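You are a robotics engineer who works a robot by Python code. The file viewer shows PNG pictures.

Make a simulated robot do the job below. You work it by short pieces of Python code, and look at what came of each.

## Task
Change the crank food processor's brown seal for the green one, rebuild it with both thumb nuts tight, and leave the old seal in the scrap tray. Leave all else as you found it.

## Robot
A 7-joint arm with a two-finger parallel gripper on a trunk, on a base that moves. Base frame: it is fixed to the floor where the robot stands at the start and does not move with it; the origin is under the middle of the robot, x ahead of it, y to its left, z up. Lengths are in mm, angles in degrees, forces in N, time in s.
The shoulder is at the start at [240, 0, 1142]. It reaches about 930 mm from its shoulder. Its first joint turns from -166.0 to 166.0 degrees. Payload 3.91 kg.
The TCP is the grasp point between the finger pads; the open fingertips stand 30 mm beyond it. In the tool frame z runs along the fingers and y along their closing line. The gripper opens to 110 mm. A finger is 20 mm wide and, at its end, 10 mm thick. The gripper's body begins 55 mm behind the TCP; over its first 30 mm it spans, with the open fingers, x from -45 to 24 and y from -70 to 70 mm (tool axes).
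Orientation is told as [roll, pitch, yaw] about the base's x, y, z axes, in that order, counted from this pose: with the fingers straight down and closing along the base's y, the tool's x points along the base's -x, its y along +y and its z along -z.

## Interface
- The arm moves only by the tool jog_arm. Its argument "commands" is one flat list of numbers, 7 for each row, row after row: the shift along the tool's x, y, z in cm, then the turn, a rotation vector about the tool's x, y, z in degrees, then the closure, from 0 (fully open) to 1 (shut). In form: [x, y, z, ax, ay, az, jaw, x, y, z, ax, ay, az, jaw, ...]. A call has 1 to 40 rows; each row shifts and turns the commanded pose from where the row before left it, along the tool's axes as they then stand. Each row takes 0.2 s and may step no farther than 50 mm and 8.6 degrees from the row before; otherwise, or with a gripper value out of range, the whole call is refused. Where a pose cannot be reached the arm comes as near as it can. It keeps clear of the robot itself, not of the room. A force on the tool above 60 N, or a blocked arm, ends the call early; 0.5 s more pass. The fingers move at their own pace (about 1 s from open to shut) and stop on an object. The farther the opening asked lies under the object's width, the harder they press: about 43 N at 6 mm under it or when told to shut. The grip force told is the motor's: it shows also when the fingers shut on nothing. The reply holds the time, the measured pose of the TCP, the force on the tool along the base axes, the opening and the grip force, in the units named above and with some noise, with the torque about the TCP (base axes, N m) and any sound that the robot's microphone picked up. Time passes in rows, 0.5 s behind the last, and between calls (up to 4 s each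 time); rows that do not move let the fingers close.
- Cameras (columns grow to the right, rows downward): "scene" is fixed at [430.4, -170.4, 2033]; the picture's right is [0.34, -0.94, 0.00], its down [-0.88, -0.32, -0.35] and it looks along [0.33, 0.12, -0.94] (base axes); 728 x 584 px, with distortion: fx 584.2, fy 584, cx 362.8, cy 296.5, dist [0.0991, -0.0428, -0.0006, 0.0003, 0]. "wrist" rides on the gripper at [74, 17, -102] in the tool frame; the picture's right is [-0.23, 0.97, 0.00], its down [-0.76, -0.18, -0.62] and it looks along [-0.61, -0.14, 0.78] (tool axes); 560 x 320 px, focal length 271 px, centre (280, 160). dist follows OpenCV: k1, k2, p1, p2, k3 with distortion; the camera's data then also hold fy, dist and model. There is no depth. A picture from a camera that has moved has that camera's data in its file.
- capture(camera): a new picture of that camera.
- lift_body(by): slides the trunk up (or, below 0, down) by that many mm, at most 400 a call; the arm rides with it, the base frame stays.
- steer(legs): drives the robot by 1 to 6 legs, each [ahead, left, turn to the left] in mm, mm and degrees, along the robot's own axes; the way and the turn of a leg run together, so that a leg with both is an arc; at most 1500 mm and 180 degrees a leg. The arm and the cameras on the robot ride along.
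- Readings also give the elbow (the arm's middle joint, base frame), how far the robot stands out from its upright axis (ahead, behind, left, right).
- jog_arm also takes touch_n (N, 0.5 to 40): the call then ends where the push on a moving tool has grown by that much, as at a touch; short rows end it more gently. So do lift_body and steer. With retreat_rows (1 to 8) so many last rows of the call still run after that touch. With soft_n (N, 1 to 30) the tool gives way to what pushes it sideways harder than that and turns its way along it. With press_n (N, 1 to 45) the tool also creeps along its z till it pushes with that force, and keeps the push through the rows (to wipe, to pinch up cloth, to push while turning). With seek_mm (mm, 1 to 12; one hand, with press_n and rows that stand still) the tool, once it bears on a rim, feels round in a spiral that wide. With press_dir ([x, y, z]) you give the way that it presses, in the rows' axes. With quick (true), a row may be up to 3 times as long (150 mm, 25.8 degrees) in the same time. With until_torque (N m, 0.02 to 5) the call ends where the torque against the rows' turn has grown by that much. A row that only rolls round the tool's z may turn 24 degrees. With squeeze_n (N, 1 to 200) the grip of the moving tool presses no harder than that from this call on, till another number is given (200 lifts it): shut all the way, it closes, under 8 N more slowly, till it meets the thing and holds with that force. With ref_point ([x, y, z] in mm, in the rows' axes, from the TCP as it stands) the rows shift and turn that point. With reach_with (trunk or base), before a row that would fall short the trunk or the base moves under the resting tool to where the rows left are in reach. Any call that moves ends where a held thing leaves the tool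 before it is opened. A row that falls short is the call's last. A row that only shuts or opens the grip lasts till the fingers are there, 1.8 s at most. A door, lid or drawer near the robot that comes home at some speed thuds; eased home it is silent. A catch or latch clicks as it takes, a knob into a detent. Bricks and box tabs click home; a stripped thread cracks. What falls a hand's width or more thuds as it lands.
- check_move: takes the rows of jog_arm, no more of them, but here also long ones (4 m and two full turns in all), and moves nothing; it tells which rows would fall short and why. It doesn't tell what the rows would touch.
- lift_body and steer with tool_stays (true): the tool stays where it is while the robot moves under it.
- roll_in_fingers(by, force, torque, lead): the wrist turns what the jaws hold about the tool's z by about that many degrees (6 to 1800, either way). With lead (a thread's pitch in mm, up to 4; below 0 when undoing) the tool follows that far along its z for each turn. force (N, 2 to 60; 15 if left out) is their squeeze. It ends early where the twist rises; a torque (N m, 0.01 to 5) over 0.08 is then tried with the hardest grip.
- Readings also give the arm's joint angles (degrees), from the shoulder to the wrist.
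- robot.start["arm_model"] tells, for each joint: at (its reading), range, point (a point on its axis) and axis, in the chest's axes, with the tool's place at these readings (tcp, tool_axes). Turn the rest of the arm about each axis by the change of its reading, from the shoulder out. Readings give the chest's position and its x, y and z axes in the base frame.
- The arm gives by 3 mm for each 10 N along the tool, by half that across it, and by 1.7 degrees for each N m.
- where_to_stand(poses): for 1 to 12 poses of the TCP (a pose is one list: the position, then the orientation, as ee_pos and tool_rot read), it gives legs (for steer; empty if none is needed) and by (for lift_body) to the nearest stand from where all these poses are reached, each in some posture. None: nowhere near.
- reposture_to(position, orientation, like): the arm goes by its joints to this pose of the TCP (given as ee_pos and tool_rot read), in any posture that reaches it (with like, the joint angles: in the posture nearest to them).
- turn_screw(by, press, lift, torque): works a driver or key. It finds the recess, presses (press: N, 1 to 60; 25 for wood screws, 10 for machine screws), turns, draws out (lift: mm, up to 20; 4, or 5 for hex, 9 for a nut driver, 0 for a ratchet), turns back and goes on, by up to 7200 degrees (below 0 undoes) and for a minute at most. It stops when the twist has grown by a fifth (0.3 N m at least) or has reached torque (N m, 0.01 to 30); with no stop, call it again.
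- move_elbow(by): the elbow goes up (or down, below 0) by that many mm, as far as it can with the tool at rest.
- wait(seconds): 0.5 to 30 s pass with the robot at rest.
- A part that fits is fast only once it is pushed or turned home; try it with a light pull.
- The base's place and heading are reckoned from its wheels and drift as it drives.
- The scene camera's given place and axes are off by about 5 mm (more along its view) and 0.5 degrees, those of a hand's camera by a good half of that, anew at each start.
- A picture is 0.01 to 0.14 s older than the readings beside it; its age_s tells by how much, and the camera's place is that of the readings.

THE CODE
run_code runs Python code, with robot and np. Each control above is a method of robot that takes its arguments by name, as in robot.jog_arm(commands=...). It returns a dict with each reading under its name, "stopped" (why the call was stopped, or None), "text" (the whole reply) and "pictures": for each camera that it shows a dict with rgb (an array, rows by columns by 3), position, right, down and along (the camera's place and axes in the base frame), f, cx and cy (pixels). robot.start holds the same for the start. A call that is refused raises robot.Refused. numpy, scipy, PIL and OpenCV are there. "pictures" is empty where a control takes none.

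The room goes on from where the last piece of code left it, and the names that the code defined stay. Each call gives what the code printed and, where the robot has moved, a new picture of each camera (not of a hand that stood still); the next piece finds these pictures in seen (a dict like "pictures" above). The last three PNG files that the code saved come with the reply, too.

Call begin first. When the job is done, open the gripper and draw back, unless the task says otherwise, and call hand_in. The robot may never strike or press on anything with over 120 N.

Request:
begin()

```text
The code runs in /workdir/runs/start0.
time_s: 0.0
ee_pos: [504.5, -322.8, 1231.0]
tool_rot: [0.0, -0.1, 0.0]
ft_force: [0.5, 0.0, -0.4]
moment: [-0.05, 0.02, -0.02]
grip_width: 110.0
finger_force: 0.0
joint angles: [104.8, 107.9, -58.7, 101.5, 116.2, -115.0, 7.7]
elbow: [182.4, -332.6, 1271.1]
trunk travel left (down, up): [-657.0, 25.0]
robot x, y, heading: [1.2, 4.3, 0.1]
stands out: [549.0, 340.0, 340.0, 408.0]
chest position: [139.8, -0.0, 1143.1]
chest axes: [[1.0, 0.0, 0.0], [0.0, 1.0, 0.0], [0.0, 0.0, 1.0]]
at 0 s; pictures: scene, wrist
```

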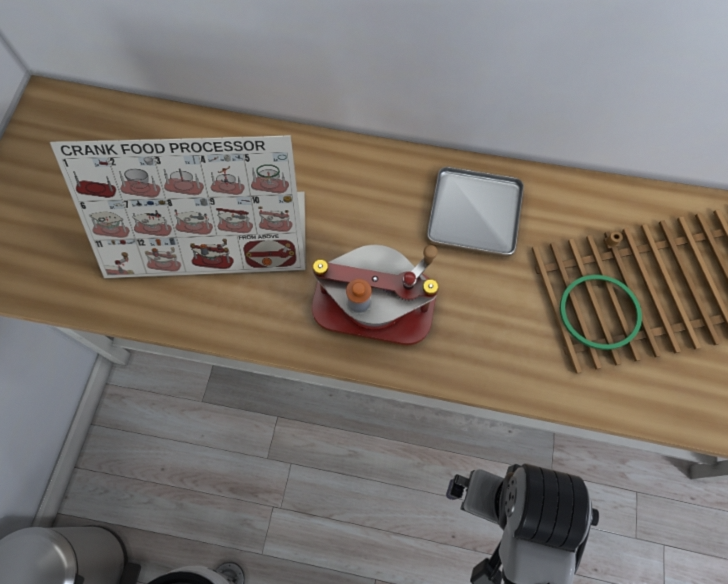

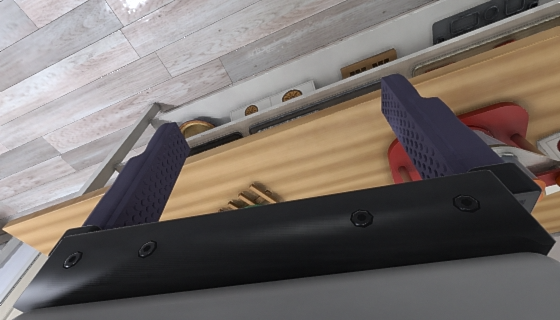

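```python
from PIL import Image
import cv2, json
print(robot.start.keys())
for k,v in robot.start.items():
    if k not in('pictures','text'): print(k,v)
p=robot.start['pictures']
for c in p: print(c,{k:v for k,v in p[c].items() if k!='rgb'})
im=p['scene']['rgb']
def crop(im,x0,y0,x1,y1,s,name):
    Image.fromarray(im[y0:y1,x0:x1]).resize(((x1-x0)*s,(y1-y0)*s),Image.LANCZOS).save(name)
crop(im,40,125,320,290,5,'a.png')
crop(im,295,225,460,355,7,'b.png')
crop(im,420,150,728,390,4,'c.png')
```

```text
dict_keys(['stopped', 'text', 'time_s', 'ee_pos', 'tool_rot', 'ft_force', 'moment', 'grip_width', 'finger_force', 'joint angles', 'elbow', 'trunk travel left (down, up)', 'robot x, y, heading', 'stands out', 'chest position', 'chest axes', 'pictures', 'arm_model'])
stopped None
time_s 0.0
ee_pos [504.5, -322.8, 1231.0]
tool_rot [0.0, -0.1, 0.0]
ft_force [0.5, 0.0, -0.4]
moment [-0.05, 0.02, -0.02]
grip_width 110.0
finger_force 0.0
joint angles [104.8, 107.9, -58.7, 101.5, 116.2, -115.0, 7.7]
elbow [182.4, -332.6, 1271.1]
trunk travel left (down, up) [-657.0, 25.0]
robot x, y, heading [1.2, 4.3, 0.1]
stands out [549.0, 340.0, 340.0, 408.0]
chest position [139.8, -0.0, 1143.1]
chest axes [[1.0, 0.0, 0.0], [0.0, 1.0, 0.0], [0.0, 0.0, 1.0]]
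arm_model {'at': [104.78, 107.93, -58.74, 101.53, 116.19, -114.95, 7.71], 'range': [[-164.0, 164.0], [-66.0, 124.0], [-147.0, 147.0], [2.0, 147.0], [-164.0, 164.0], [-115.0, 115.0], [-172.0, 172.0]], 'point': [[100.0, 0.0, 100.0], [100.0, 0.0, 0.0], [73.8, -99.4, 33.3], [43.2, -333.4, 128.3], [144.4, -351.7, 191.0], [364.3, -321.9, 294.4], [364.4, -321.9, 224.4]], 'axis': [[0.0, 0.0, -1.0], [-0.9669, 0.2551, 0.0], [-0.2427, -0.9199, 0.3079], [-0.4346, 0.3868, 0.8133], [0.8983, 0.1216, 0.4222], [0.134, -0.991, 0.0002], [0.0004, -0.0002, -1.0]], 'slides': [False, False, False, False, False, False, False], 'tcp': [364.4, -321.9, 89.4], 'tool_axes': [[-1.0, 0.0002, -0.0004], [0.0002, 1.0, -0.0002], [0.0004, -0.0002, -1.0]]}
scene {'position': array([ 430.4, -170.4, 2033. ]), 'right': array([ 0.3422, -0.9396,  0.    ]), 'down': array([-0.8791, -0.3201, -0.3533]), 'along': array([ 0.3319,  0.1209, -0.9355]), 'f': 584.2, 'cx': 362.8, 'cy': 296.5, 'fy': 584.0, 'dist': array([ 0.0991, -0.0428, -0.0006,  0.0003,  0.    ]), 'model': 'radial', 'age_s': 0.013}
wrist {'position': array([ 429.9, -304.1, 1333.2]), 'right': array([ 2.272e-01,  9.738e-01, -9.000e-04]), 'down': array([ 0.7606, -0.1769,  0.6246]), 'along': array([ 0.608 , -0.1426, -0.7809]), 'f': 271.3, 'cx': 280.0, 'cy': 160.0, 'age_s': 0.02}
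at 0 s; pictures: a.png, b.png, c.png
```

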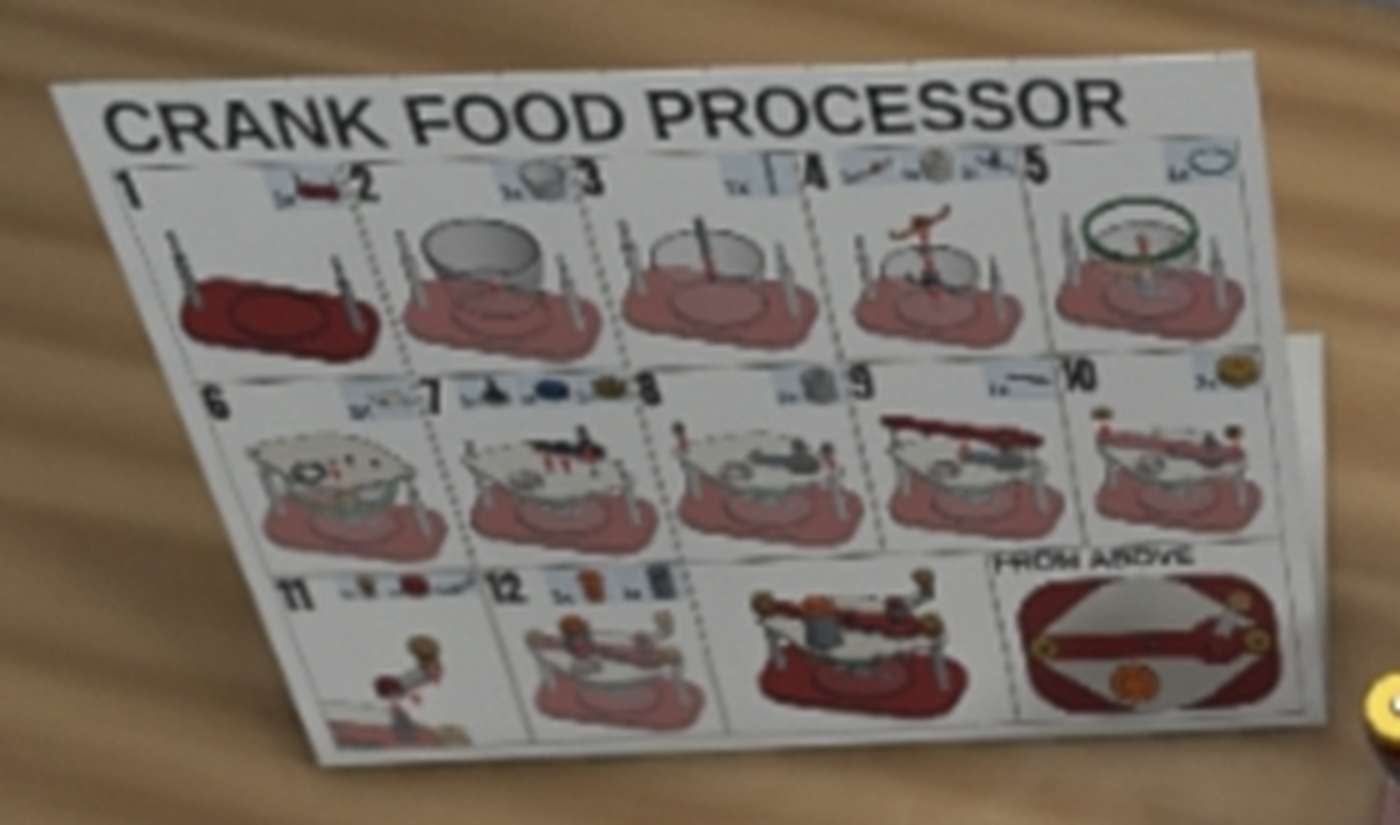

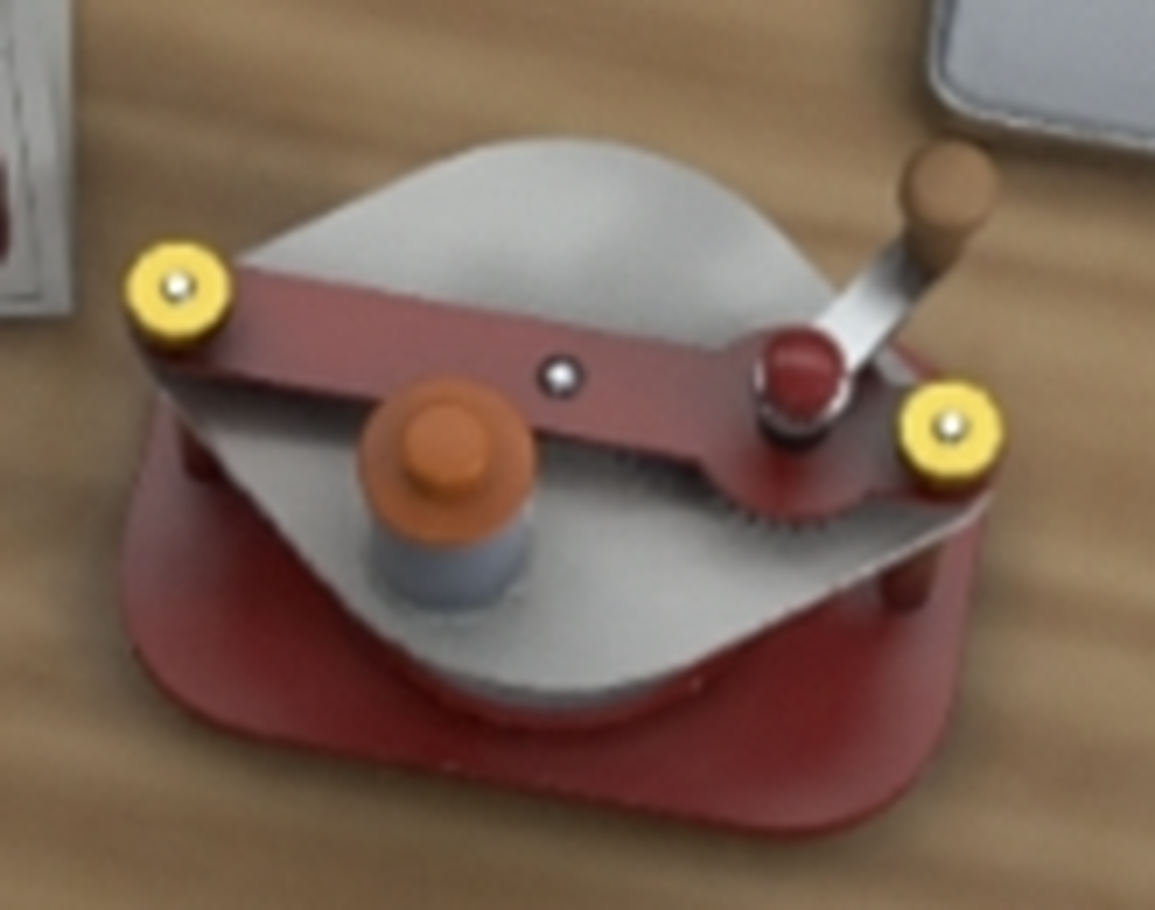

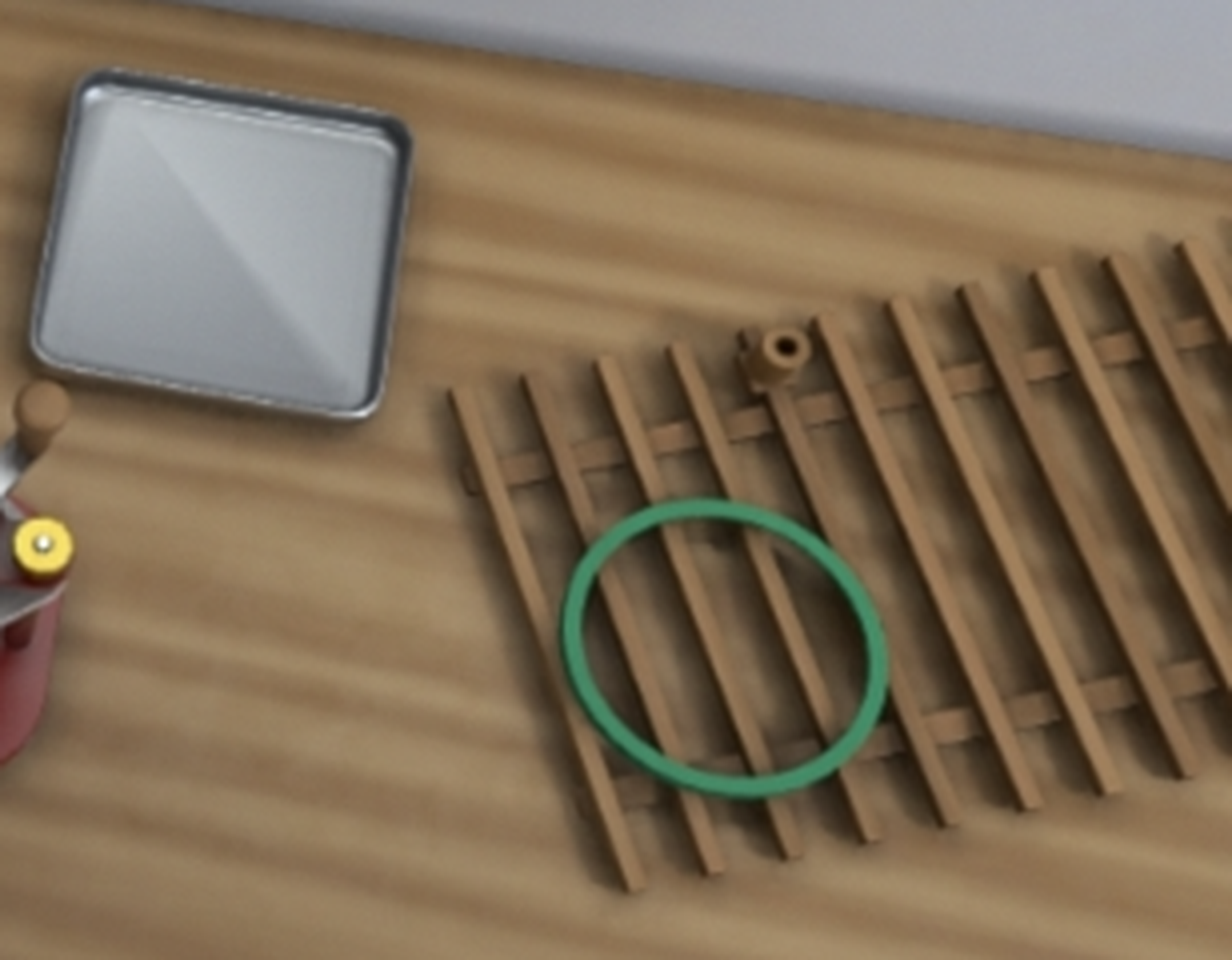

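```python
from scipy.spatial.transform import Rotation as Rot
np.set_printoptions(precision=1,suppress=True,linewidth=150)
R0=np.diag([-1.,1,-1])
def Rof(rpy): return Rot.from_euler('xyz',rpy,degrees=True).as_matrix()@R0
def rpyof(R): return Rot.from_matrix(R@R0).as_euler('xyz',degrees=True)
def ray(cam,u,v):
    if 'dist' in cam:
        K=np.array([[cam['f'],0,cam['cx']],[0,cam.get('fy',cam['f']),cam['cy']],[0,0,1]])
        x,y=cv2.undistortPoints(np.array([[[u,v]]],float),K,np.array(cam['dist']))[0,0]
    else: x=(u-cam['cx'])/cam['f'];y=(v-cam['cy'])/cam['f']
    d=cam['along']+x*cam['right']+y*cam['down']
    return np.array(cam['position'],float),d/np.linalg.norm(d)
def onz(cam,u,v,z):
    o,d=ray(cam,u,v); return o+d*(z-o[2])/d[2]
def proj(cam,P):
    P=np.atleast_2d(P)-cam['position']
    x=P@cam['right']/(P@cam['along']);y=P@cam['down']/(P@cam['along'])
    if 'dist' in cam:
        k1,k2,p1,p2,k3=cam['dist'];r2=x*x+y*y;s=1+k1*r2+k2*r2*r2+k3*r2**3
        x,y=x*s+2*p1*x*y+p2*(r2+2*x*x),y*s+p1*(r2+2*y*y)+2*p2*x*y
    return np.squeeze(np.c_[cam['cx']+cam['f']*x,cam['cy']+cam.get('fy',cam['f'])*y])
def tri(obs):
    A=np.zeros((3,3));b=np.zeros(3);rs=[]
    for c,u,v in obs:
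        o,d=ray(c,u,v);M=np.eye(3)-np.outer(d,d);A+=M;b+=M@o;rs.append((o,M))
    P=np.linalg.solve(A,b)
    return P,[round(float(np.linalg.norm(M@(P-o))),1) for o,M in rs]
S0=p['scene'];W0=p['wrist']
crop(W0['rgb'],200,60,560,220,4,'a.png')
for z in (850,900,950):
    print(z,'base front-right',onz(S0,420,341,z),onz(W0,390,155,z),'slat',onz(S0,578,372,z),onz(W0,253,184,z))
```

```text
850 base front-right [ 797.3 -164.6  850. ] [ 848.1 -148.4  850. ] slat [ 845.5 -485.6  850. ] [ 864.6 -474.   850. ]
900 base front-right [ 781.8 -164.9  900. ] [ 804.8 -164.5  900. ] slat [ 827.9 -472.3  900. ] [ 819.6 -456.4  900. ]
950 base front-right [ 766.3 -165.1  950. ] [ 761.5 -180.6  950. ] slat [ 810.4 -459.   950. ] [ 774.6 -438.9  950. ]
at 0 s; pictures: a.png
```

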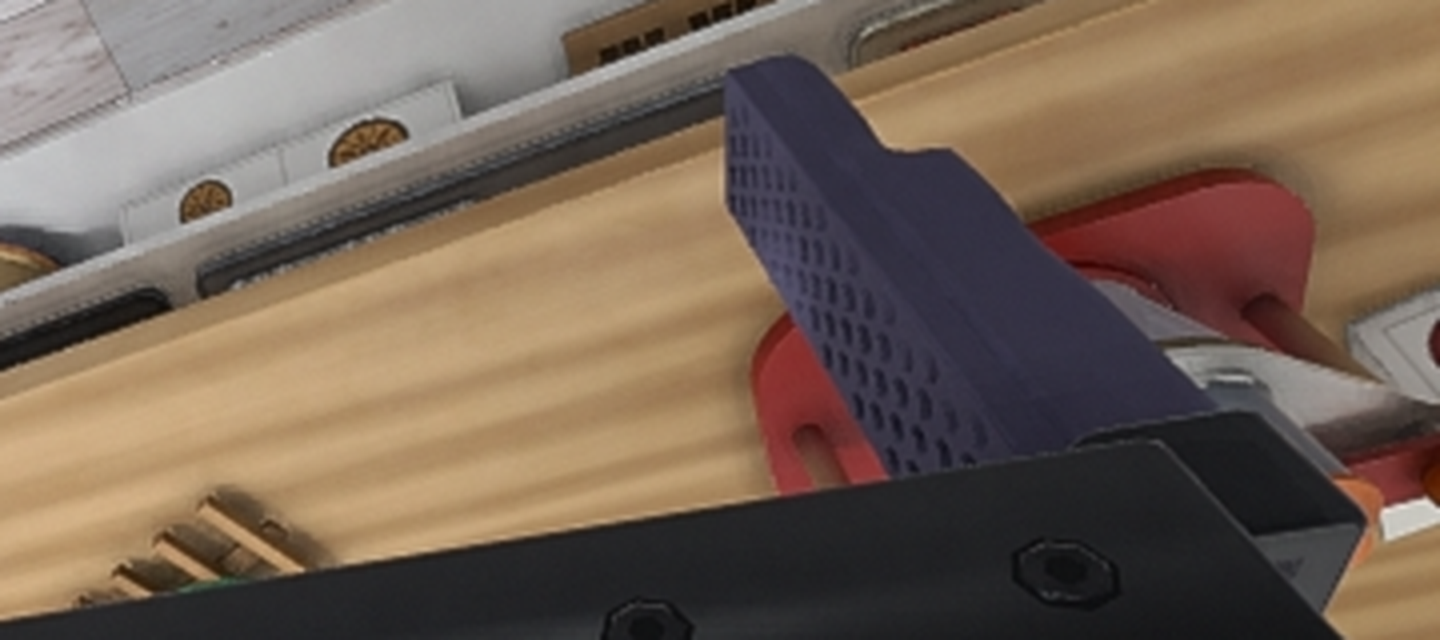

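```python
for n,(u,v,z) in dict(fl=(0,316,900),fr=(728,452,900),fm=(360,378,900),bl=(30,74,900),br=(728,188,900),nutL=(320,266,1030),nutR=(431,286,1030),tray=(476,211,900),green=(601,312,925),peg=(616,237,950),
  sheet_bl=(104,277,900),sheet_br=(305,269,900),sheet_tl=(51,142,1080),sheet_tr=(290,136,1080),knob=(431,252,1080),plug=(359,289,1060)).items():
    print(n,onz(S0,u,v,z))
```

```text
fl [546.3 639.6 900. ]
fr [ 774.9 -754.3  900. ]
fm [669.5 -77.4 900. ]
bl [1087.   892.5  900. ]
br [1335.7 -677.1  900. ]
nutL [ 816.2   55.3 1030. ]
nutR [ 848.8 -151.9 1030. ]
tray [1104.1 -187.7  900. ]
green [ 953.8 -481.   925. ]
peg [1110.8 -467.8  950. ]
sheet_bl [689.9 492.6 900. ]
sheet_br [848.9 111.7 900. ]
sheet_tl [ 859.4  609.1 1080. ]
sheet_tr [1031.2  197.7 1080. ]
knob [ 890.4 -132.9 1080. ]
plug [ 786.8  -33.4 1060. ]
at 0 s; pictures: none, as the robot has not moved
```

```python
cur=robot.start
JAW=0.0
def pose(): return np.array(cur['ee_pos'],float),Rof(cur['tool_rot'])
def brief(r):
    s=f"pos {r['ee_pos']} rot {r['tool_rot']} F {r['ft_force']} M {r['moment']} w {r['grip_width']} gf {r['finger_force']} stop {r['stopped']}"
    return s
def mkrows(way,jaw,step=40,astep=7,start=None):
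    # way: list of (pos,R)
    p0,Rc=pose() if start is None else start
    rows=[]
    for p1,R1 in way:
        p1=np.array(p1,float)
        if R1 is None: R1=Rc
        rv=Rot.from_matrix(Rc.T@R1).as_rotvec(degrees=True)
        n=int(max(1,np.ceil(np.linalg.norm(p1-p0)/step),np.ceil(np.linalg.norm(rv)/astep)))
        for i in range(n):
            d=Rc.T@((p1-p0)/n)
            rows.append([*(d/10),*(rv/n),jaw])
            Rc=Rc@Rot.from_rotvec(rv/n,degrees=True).as_matrix()
        p0=p1
    return rows
def flat(rows): return [float(x) for r in rows for x in r]
def jog(rows,quiet=False,**kw):
    global cur
    for i in range(0,len(rows),40):
        cur=robot.jog_arm(commands=flat(rows[i:i+40]),**kw)
        if cur['stopped']: break
    if not quiet: print(brief(cur))
    return cur
def check(way):
    r=robot.check_move(commands=flat(mkrows(way,JAW,step=60,astep=12)));print(r['text']);return r
Rt=Rof(robot.start['tool_rot'])
CAMp=Rt.T@(W0['position']-np.array(robot.start['ee_pos']))
CAMR=Rt.T@np.c_[W0['right'],W0['down'],W0['along']]
print(CAMp,np.round(CAMR,4).tolist())
def lookpose(P,d,dist,fwd,u=285,v=80):
    # camera ray (u,v) along d through P; tool -x leans toward fwd
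    d=np.array(d,float);d/=np.linalg.norm(d)
    r=CAMR@np.array([(u-280)/271.3,(v-160)/271.3,1]);r/=np.linalg.norm(r)
    R=Rot.align_vectors([d,np.array(fwd,float)],[r,[-1,0,0]],weights=[np.inf,1])[0].as_matrix()
    return np.array(P)-d*dist-R@CAMp,R
bl=np.array([690,492.6,900]);br=np.array([849,111.7,900]);tl=onz(S0,51,142,1150);tr=onz(S0,290,136,1150)
print(tl,tr,np.linalg.norm(tr-tl),np.linalg.norm(tl-bl))
ex=(br-bl);ey=(tl+tr-bl-br)/2;nrm=np.cross(ex,ey);nrm/=np.linalg.norm(nrm);print(nrm)
pp,RR=lookpose(bl+ex*.5+ey*.45,-nrm,380,[0,0,1]);print(pp,rpyof(RR))
check([(pp,RR)])
```

```text
[  74.4   18.7 -102.3] [[-0.2272, -0.7617, -0.6066], [0.9738, -0.1769, -0.1426], [0.0013, -0.6233, 0.782]]
[ 827.9  551.8 1150. ] [ 987.   170.7 1150. ] 413.04733778185334 291.587042547449
[-0.8 -0.3  0.5]
[ 647.6  240.1 1170.9] [  4.3 -37.3  22.7]
every row is in reach
at 0 s; pictures: scene, wrist
```

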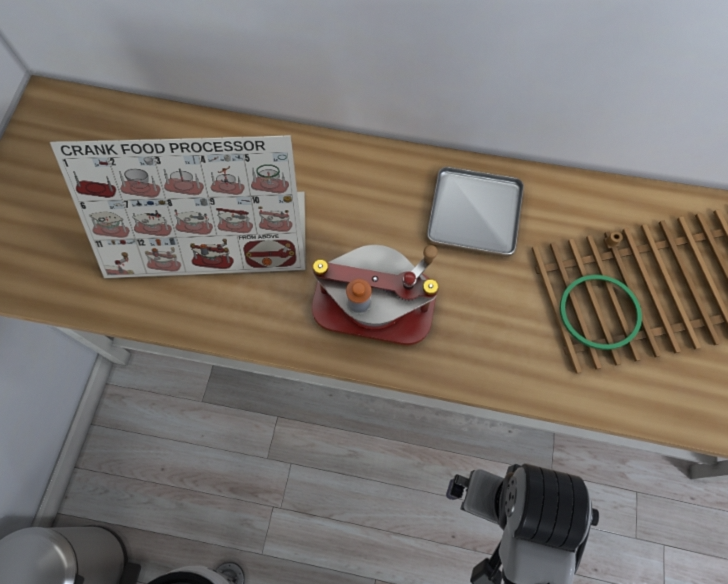

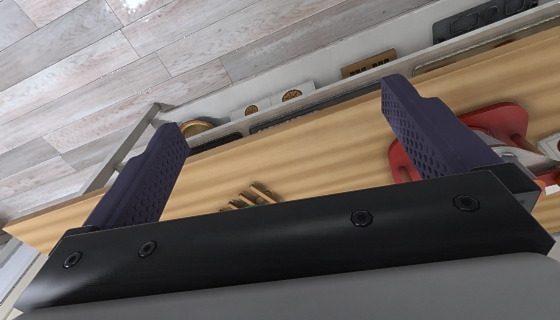

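```python
def go(pos,R=None,jaw=None,step=40,astep=7,hold=0,quiet=False,**kw):
    global JAW
    if jaw is not None: JAW=jaw
    rows=mkrows([(pos,R)],JAW,step,astep)+[[0,0,0,0,0,0,JAW]]*hold
    return jog(rows,quiet=quiet,**kw)
def snap(c='wrist'):
    return robot.capture(camera=c)['pictures'][c]
def show(cam,name='a.png',s=3,rot=True,box=None):
    im=cam['rgb']
    if box: im=im[box[1]:box[3],box[0]:box[2]]
    I=Image.fromarray(im).resize((im.shape[1]*s,im.shape[0]*s),Image.LANCZOS)
    if rot: I=I.rotate(180)
    I.save(name)
go([600,0,1230],Rof([0,-20,10]))
go(pp,RR)
print(cur['text'])
w1=snap();show(w1)
```

```text
pos [600.9, 1.4, 1232.1] rot [-0.1, -19.8, 10.2] F [0.2, -0.2, 0.4] M [0.03, -0.03, 0.0] w 110.0 gf 0.1 stop None
pos [647.0, 241.3, 1168.9] rot [4.4, -37.3, 22.1] F [-0.4, -0.5, 0.4] M [0.02, 0.02, -0.03] w 110.0 gf 0.2 stop None
time_s: 4.3
ee_pos: [647.0, 241.3, 1168.9]
tool_rot: [4.4, -37.3, 22.1]
ft_force: [-0.4, -0.5, 0.4]
moment: [0.02, 0.02, -0.03]
grip_width: 110.0
finger_force: 0.2
joint angles: [36.6, 107.9, -66.3, 124.5, 84.6, -81.5, 70.2]
elbow: [531.7, -175.7, 1267.3]
joints allow a turn about the tool's z of: [100.0, -240.0]
trunk travel left (down, up): [-657.0, 25.0]
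robot x, y, heading: [1.2, 4.3, 0.1]
stands out: [698.0, 340.0, 340.0, 340.0]
chest position: [139.7, 0.0, 1139.7]
chest axes: [[1.0, -0.0001, -0.0001], [0.0001, 1.0, 0.0], [0.0001, 0.0, 1.0]]
at 4 s; pictures: scene, wrist, a.png
```

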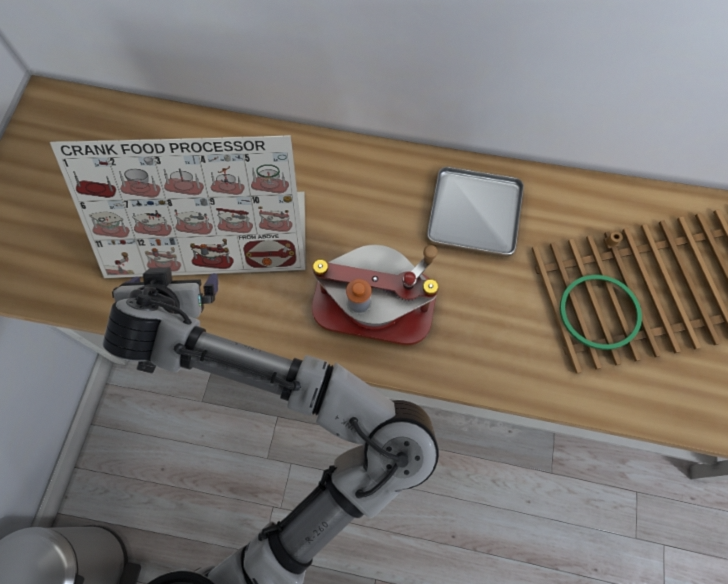

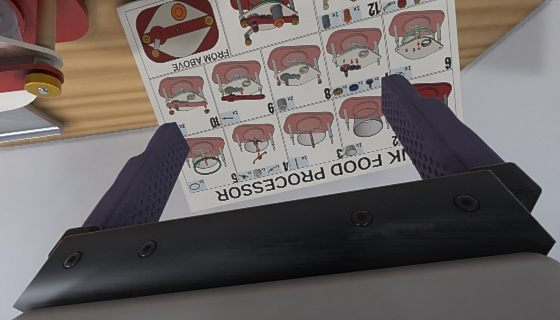

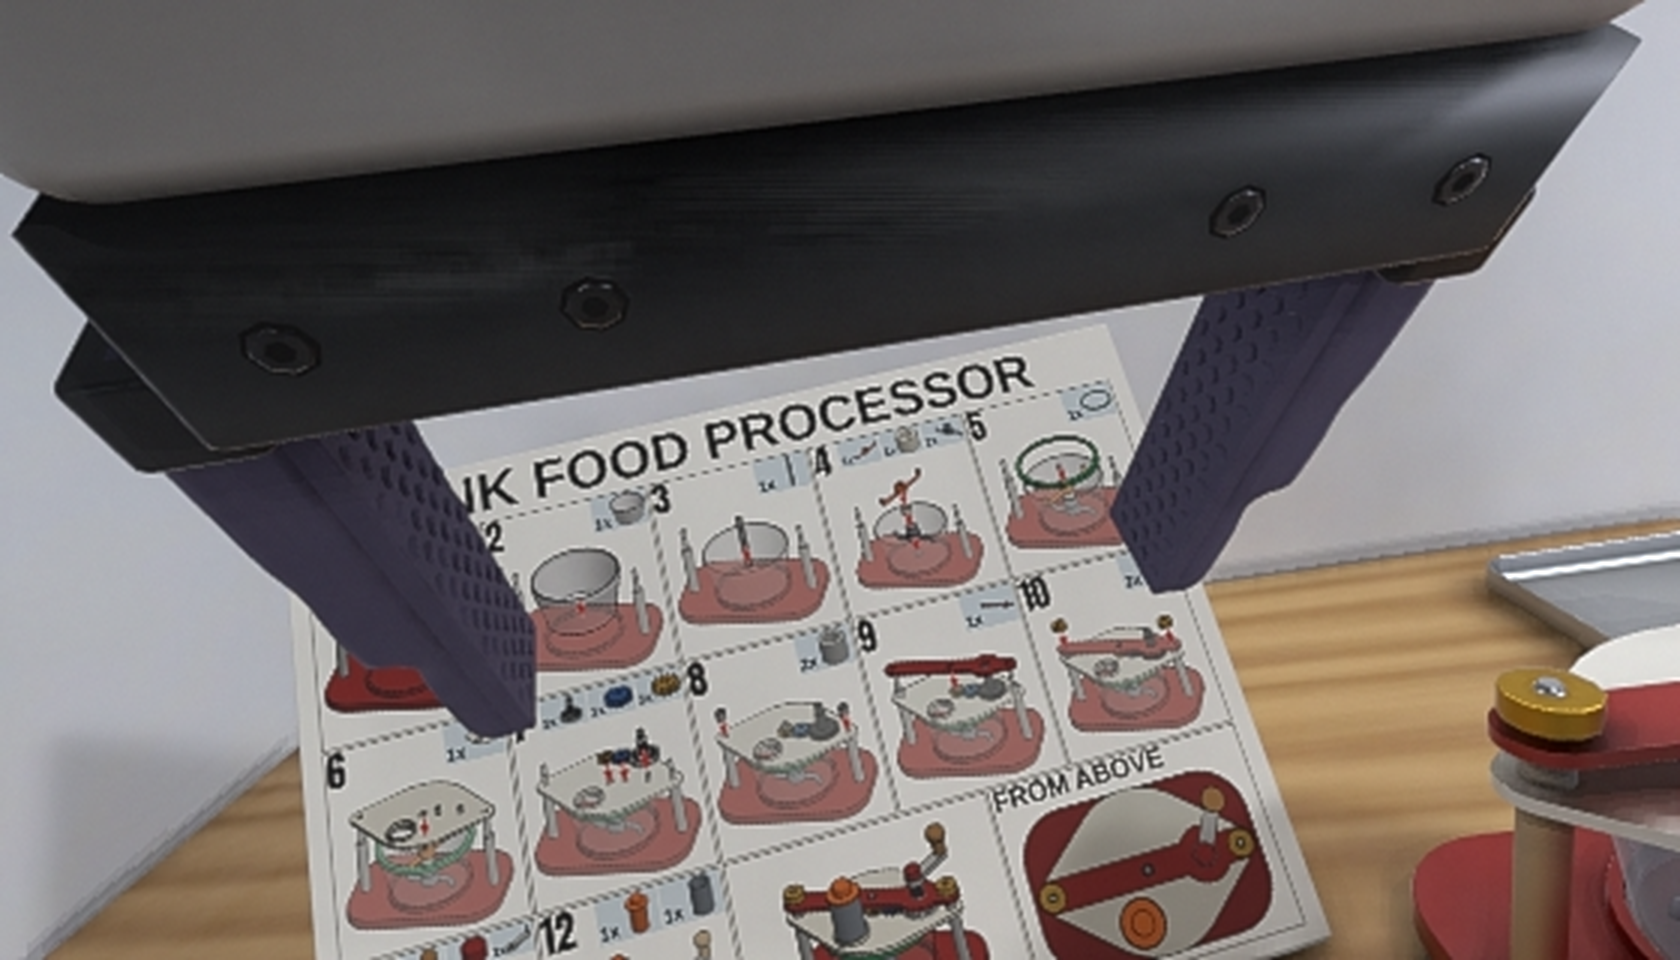

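```python
def unrot(x,y,s=3): return 560-x/s-0.5,320-y/s-0.5
print(tri([(S0,290.5,135.5),(w1,*unrot(1107,323))]), tri([(S0,305,269.5),(w1,*unrot(1330,933))]))
print(tri([(S0,320,265.5),(w1,*unrot(1550,686))]))
def rect(cam,c,w,h,s=8):
    e1=ex/np.linalg.norm(ex);e2=np.cross(nrm,e1)
    X,Y=np.meshgrid(np.arange(-w/2,w/2,1/s),np.arange(h/2,-h/2,-1/s))
    P=c+X.reshape(-1,1)*e1+Y.reshape(-1,1)*e2
    uv=proj(cam,P).astype(np.float32)
    return cv2.remap(cam['rgb'],uv[:,0].reshape(X.shape),uv[:,1].reshape(X.shape),cv2.INTER_CUBIC)
sh=[]
for i,(a,b) in enumerate([(.72,.44),(.31,.44),(.22,.19)]):
    c=bl+ex*a+ey*b
    pp,RR=lookpose(c,-nrm,205,[0,0,1],v=75)
    go(pp,RR,hold=2)
    w=snap();sh.append(w)
    Image.fromarray(rect(w,c,220,110,7)).save('abc'[i]+'.png')
```

```text
(array([ 995.1,  177.5, 1141.4]), [3.7, 3.7]) (array([859.4, 119.8, 873. ]), [2.2, 2.2])
(array([ 822.3,   59.3, 1019.8]), [1.7, 1.7])
pos [821.8, 210.8, 1081.5] rot [3.8, -38.3, 23.1] F [-0.5, 0.4, -0.7] M [0.01, 0.01, 0.04] w 110.0 gf 0.1 stop None
pos [753.3, 370.0, 1079.7] rot [4.3, -38.3, 22.6] F [0.5, -0.5, -0.3] M [0.0, 0.03, -0.02] w 110.0 gf 0.0 stop None
pos [707.1, 388.3, 1018.9] rot [4.3, -38.4, 22.6] F [1.0, -0.2, 0.2] M [-0.01, -0.01, -0.01] w 110.0 gf 0.2 stop None
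at 8 s; pictures: scene, wrist, a.png, b.png, c.png
```

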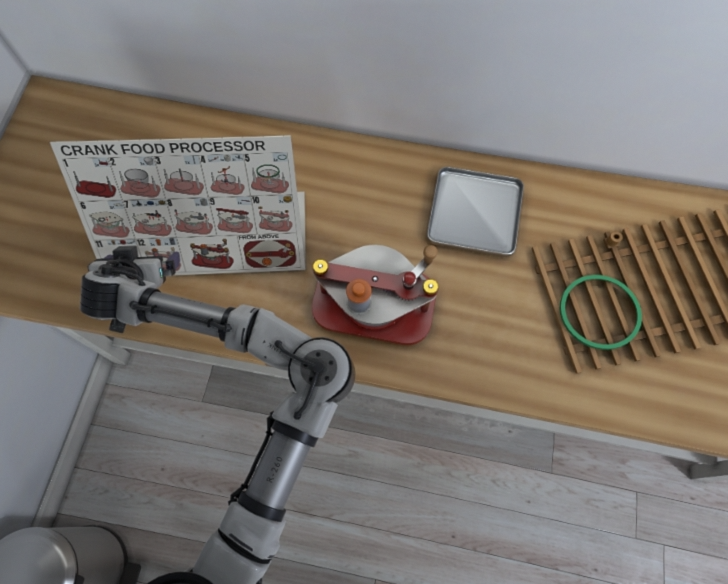

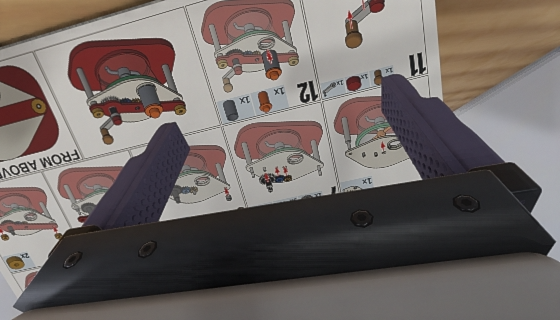

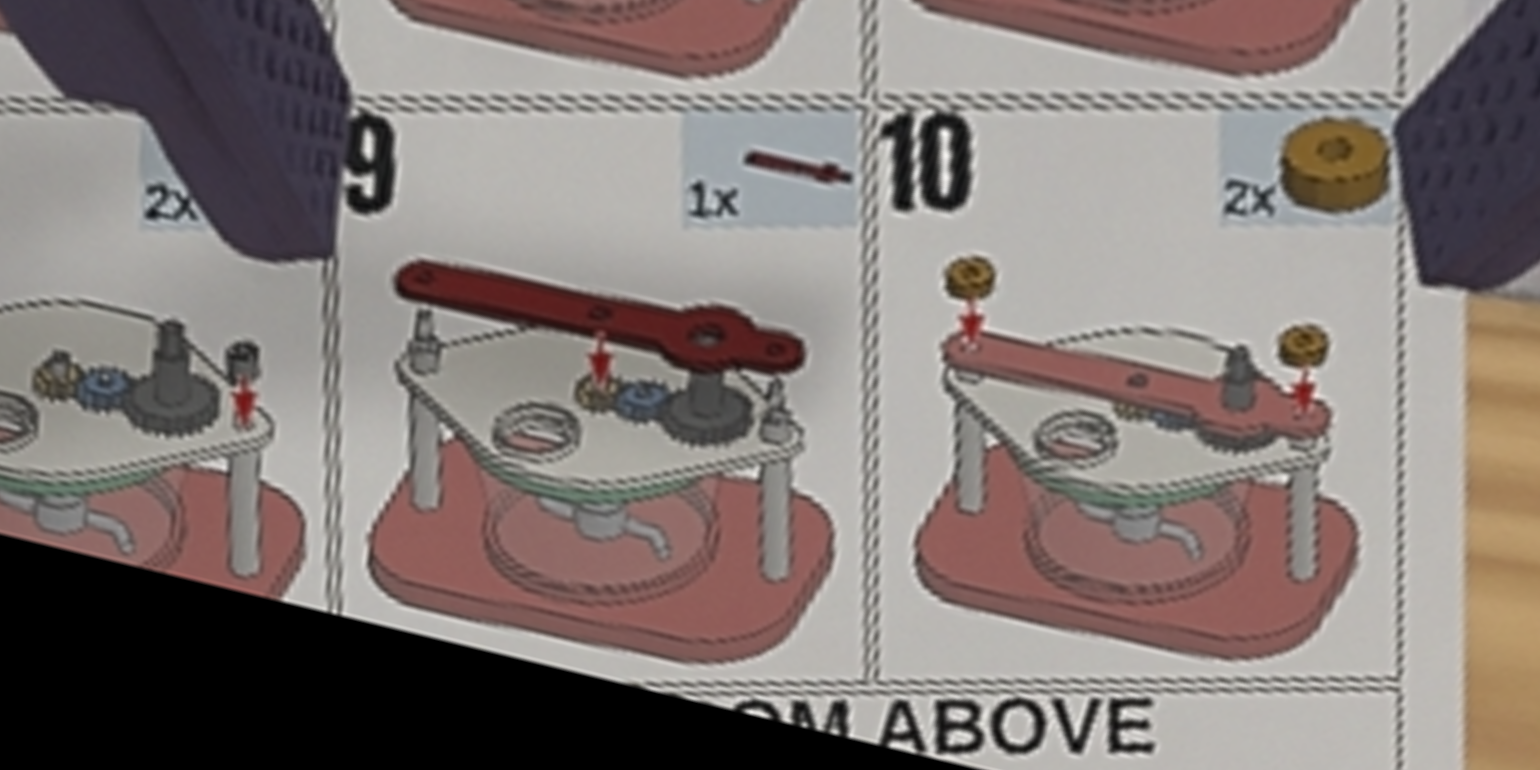

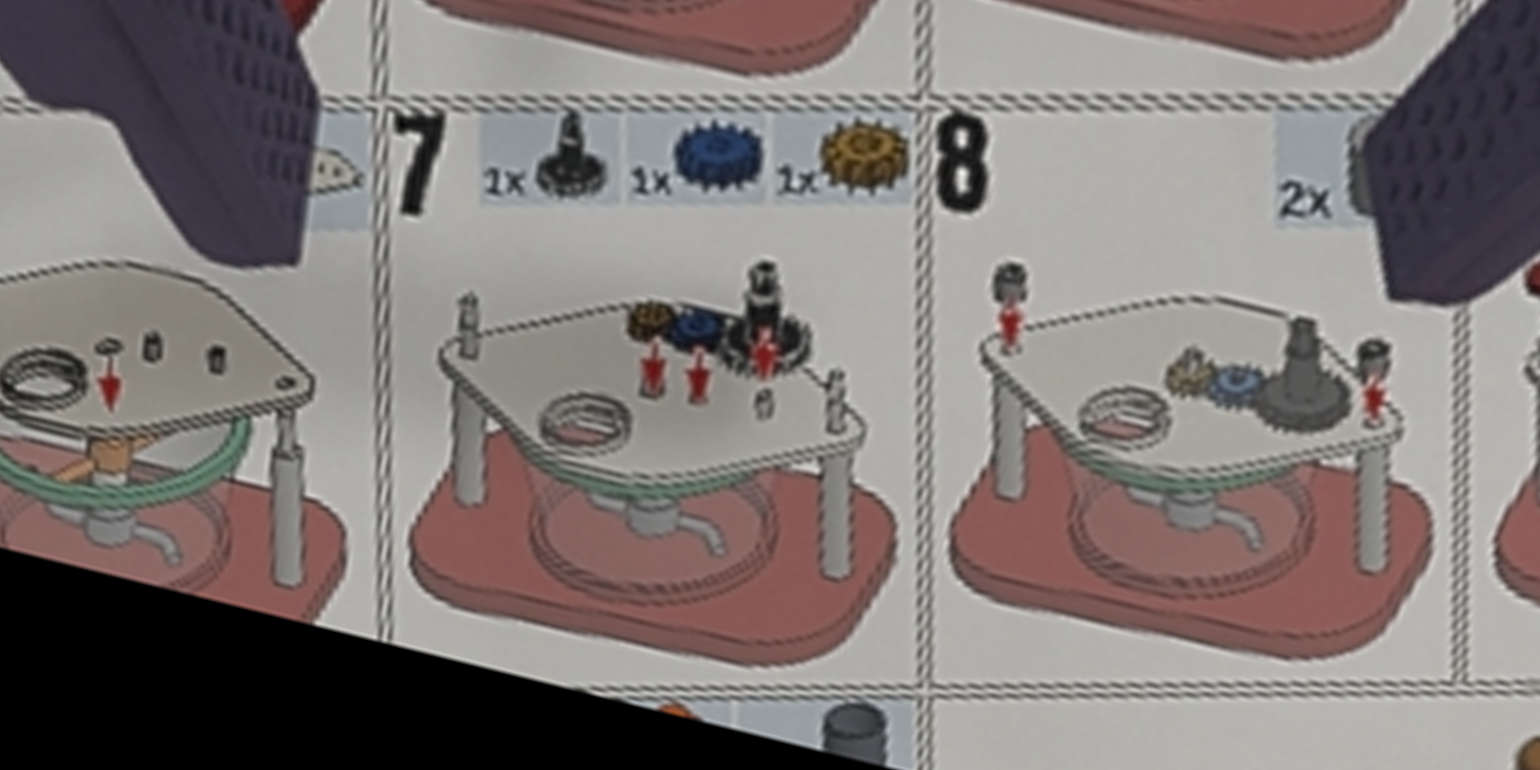

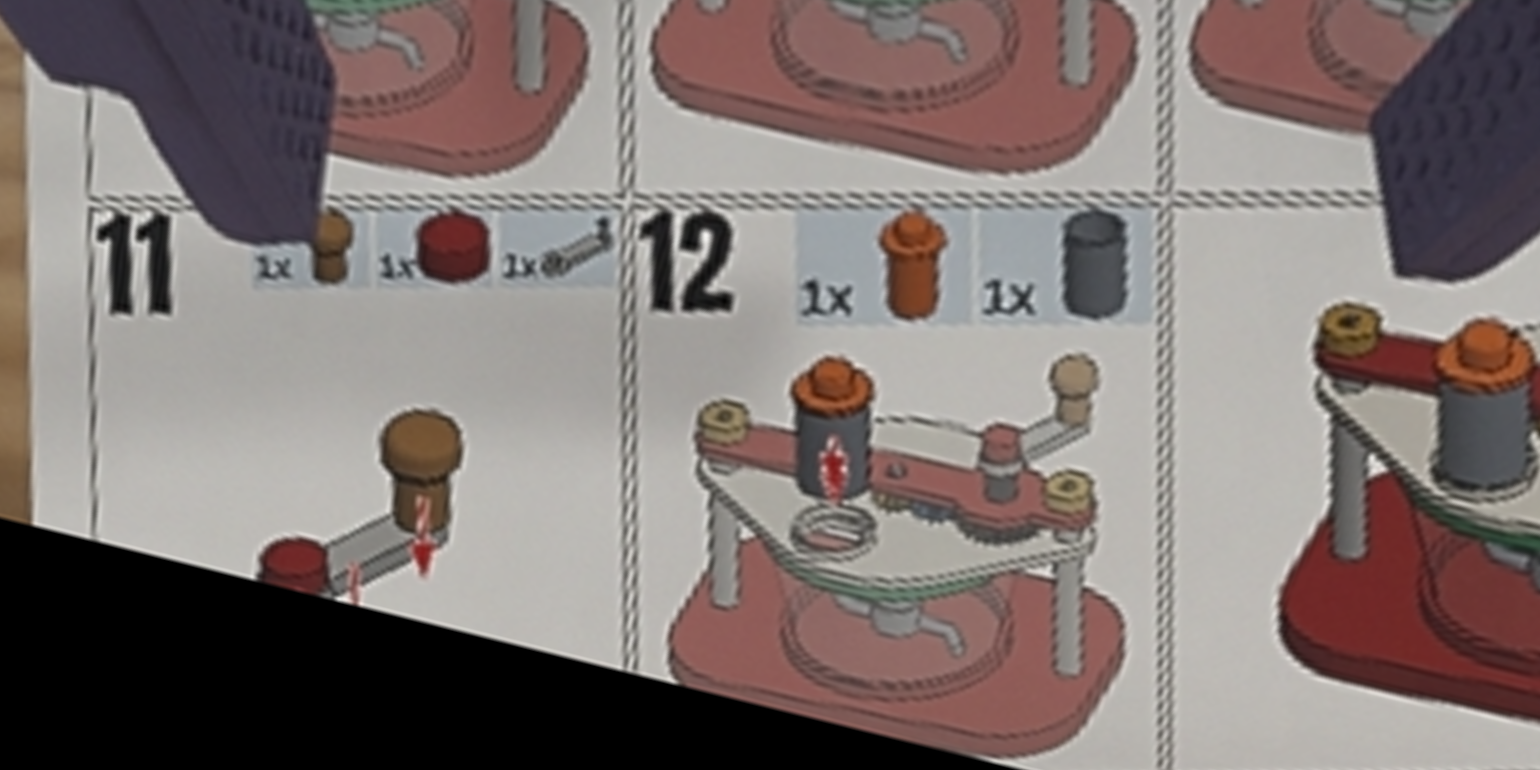

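```python
for i,(a,b) in enumerate([(.14,.11),(.12,.42),(.76,.70)]):
    c=bl+ex*a+ey*b
    pp,RR=lookpose(c,-nrm,205,[0,0,1],v=65)
    go(pp,RR,hold=2)
    w=snap();sh.append(w)
    Image.fromarray(rect(w,c,200,110,7)).save('abc'[i]+'.png')
```

```text
pos [686.4, 412.5, 1002.9] rot [3.5, -39.8, 22.6] F [0.2, -1.1, 0.6] M [0.01, 0.02, -0.03] w 110.0 gf 0.0 stop None
pos [721.9, 444.3, 1080.0] rot [3.5, -40.1, 22.6] F [0.6, 0.1, -0.3] M [-0.02, 0.01, 0.01] w 110.0 gf 0.1 stop None
pos [863.4, 213.2, 1148.5] rot [3.6, -40.2, 22.7] F [0.5, 1.1, -0.1] M [0.03, 0.0, -0.04] w 110.0 gf 0.1 stop None
at 12 s; pictures: scene, wrist, a.png, b.png, c.png
```

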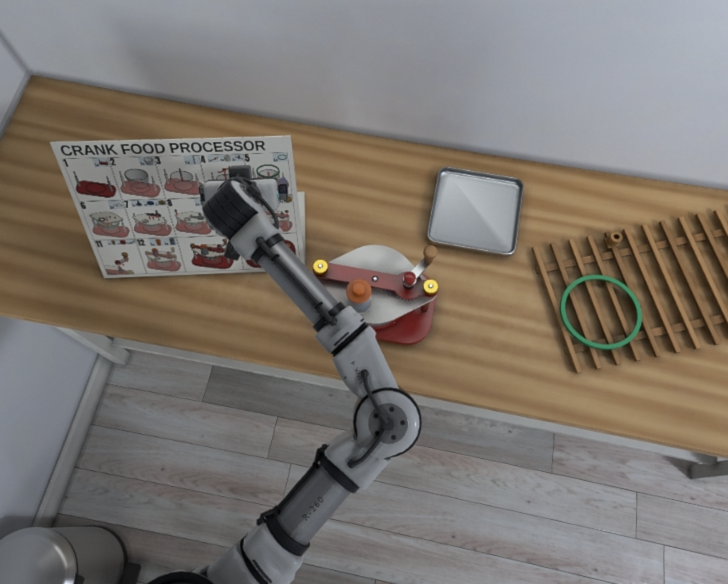

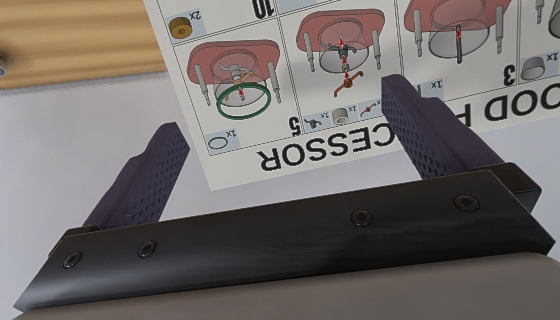

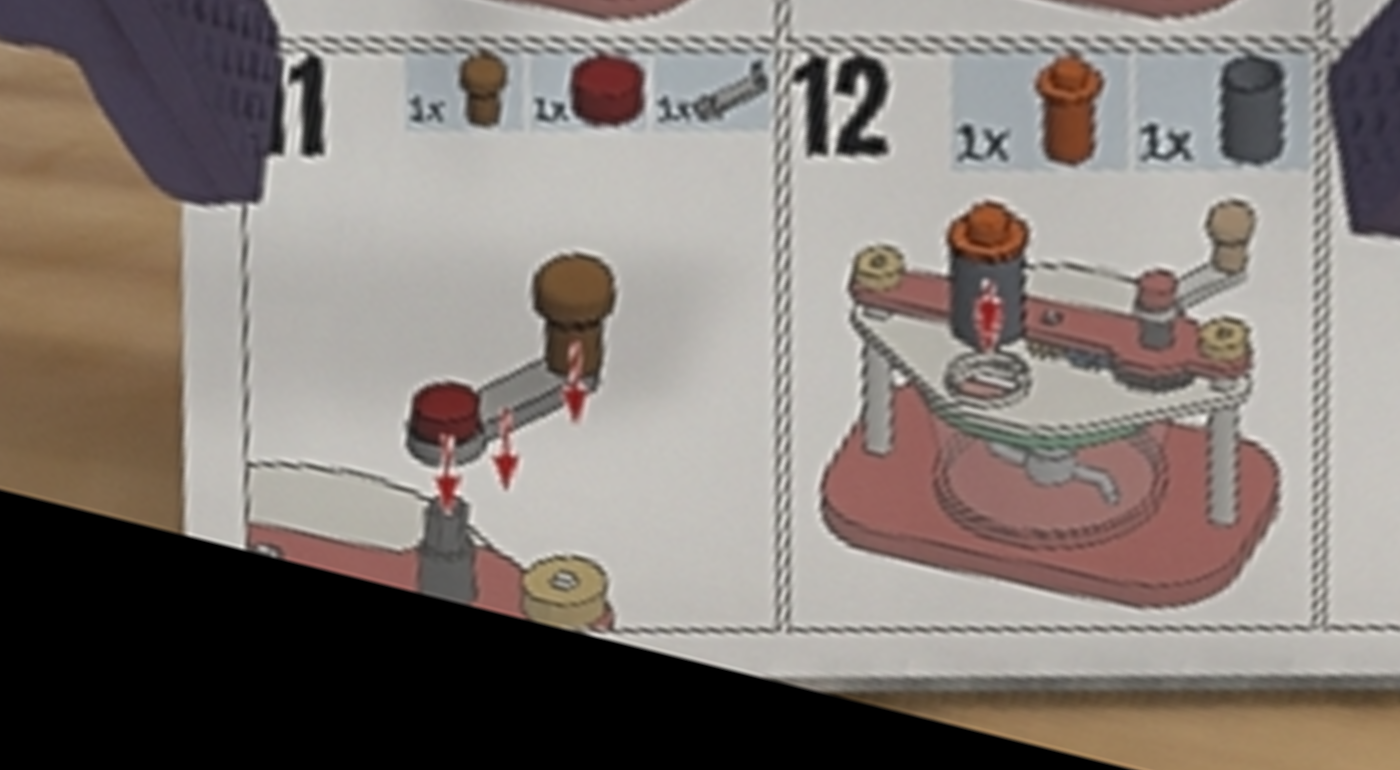

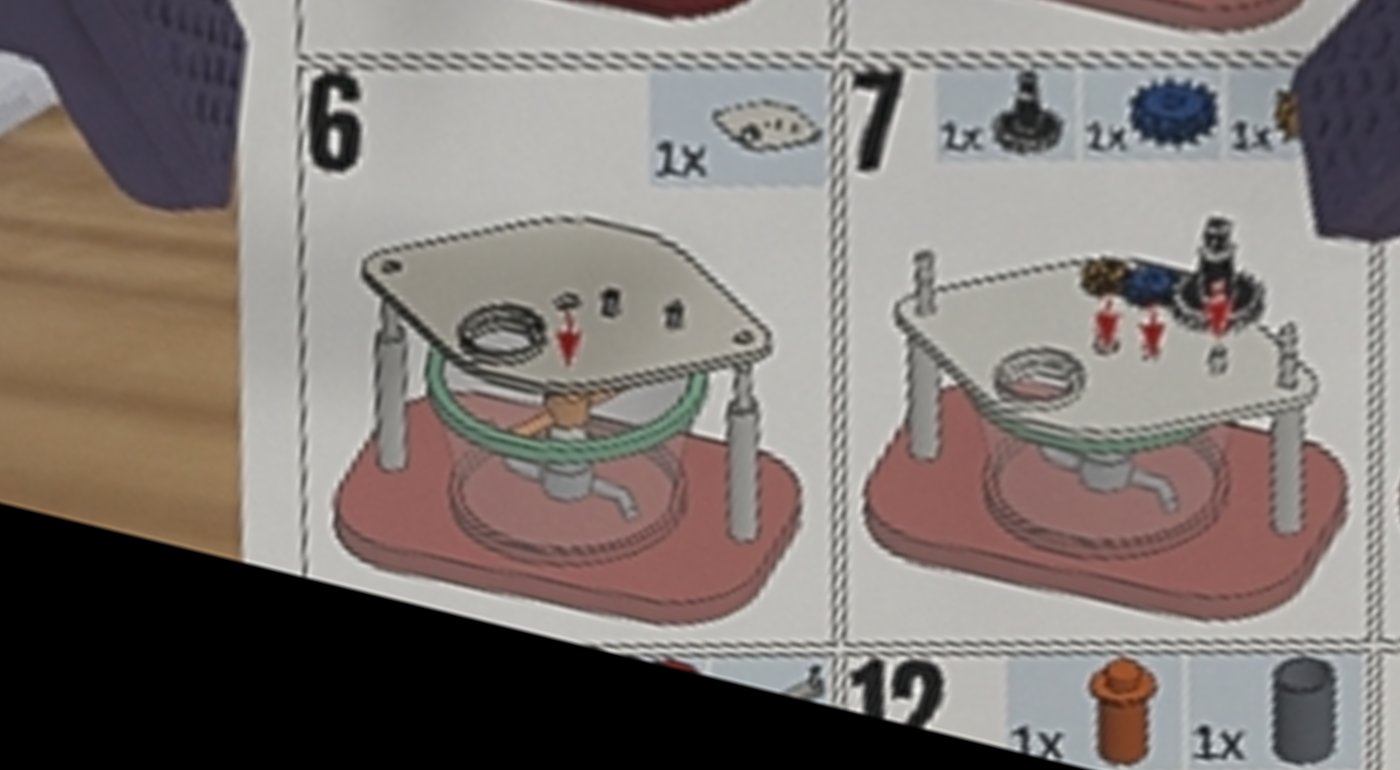

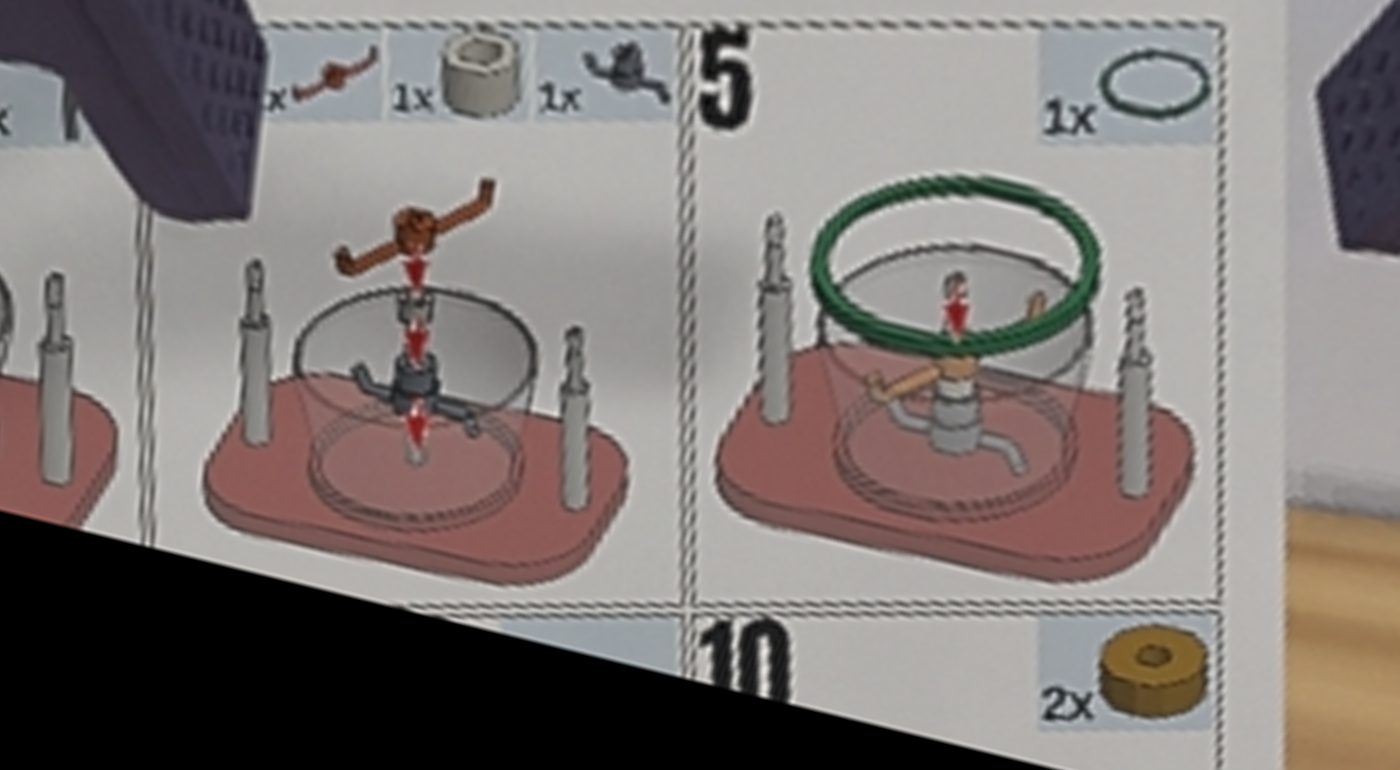

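```python
go([720,150,1230],Rof([0,-25,15]))
go([620,-50,1220],Rof([0,-10,0]))
r=robot.where_to_stand(poses=[[836,-48,1050,0,0,9],[1110,-190,940,0,0,9],[960,-485,940,0,0,9],[1000,-560,940,0,0,9]]);print(r['text'])
cur=robot.steer(legs=[[190,-190,0],[0,0,9]]);print(cur['text'])
```

```text
pos [720.1, 150.6, 1227.7] rot [-0.3, -25.4, 15.5] F [-0.5, -0.6, -0.4] M [-0.03, 0.0, -0.02] w 110.0 gf 0.0 stop None
pos [617.6, -48.4, 1221.5] rot [0.2, -9.7, -0.2] F [-0.1, 0.7, -0.4] M [0.02, -0.02, 0.02] w 110.0 gf 0.0 stop None
legs: [[300.0, -225.0, 0.0]]
by: 0.0
time_s: 18.4
ee_pos: [808.6, -143.0, 1222.1]
tool_rot: [0.1, -9.6, 8.6]
ft_force: [0.0, -0.3, -0.8]
moment: [0.01, 0.01, 0.01]
grip_width: 110.0
finger_force: 0.1
joint angles: [70.7, 108.5, -54.7, 114.7, 115.5, -106.0, 54.1]
elbow: [612.5, -437.9, 1275.2]
trunk travel left (down, up): [-656.0, 26.0]
robot x, y, heading: [192.4, -190.1, 9.0]
stands out: [652.0, 340.0, 340.0, 375.0]
chest position: [329.1, -167.8, 1140.2]
chest axes: [[0.9881, 0.1538, 0.0001], [-0.1538, 0.9881, 0.0002], [-0.0001, -0.0002, 1.0]]
at 18 s; pictures: scene, wrist
```

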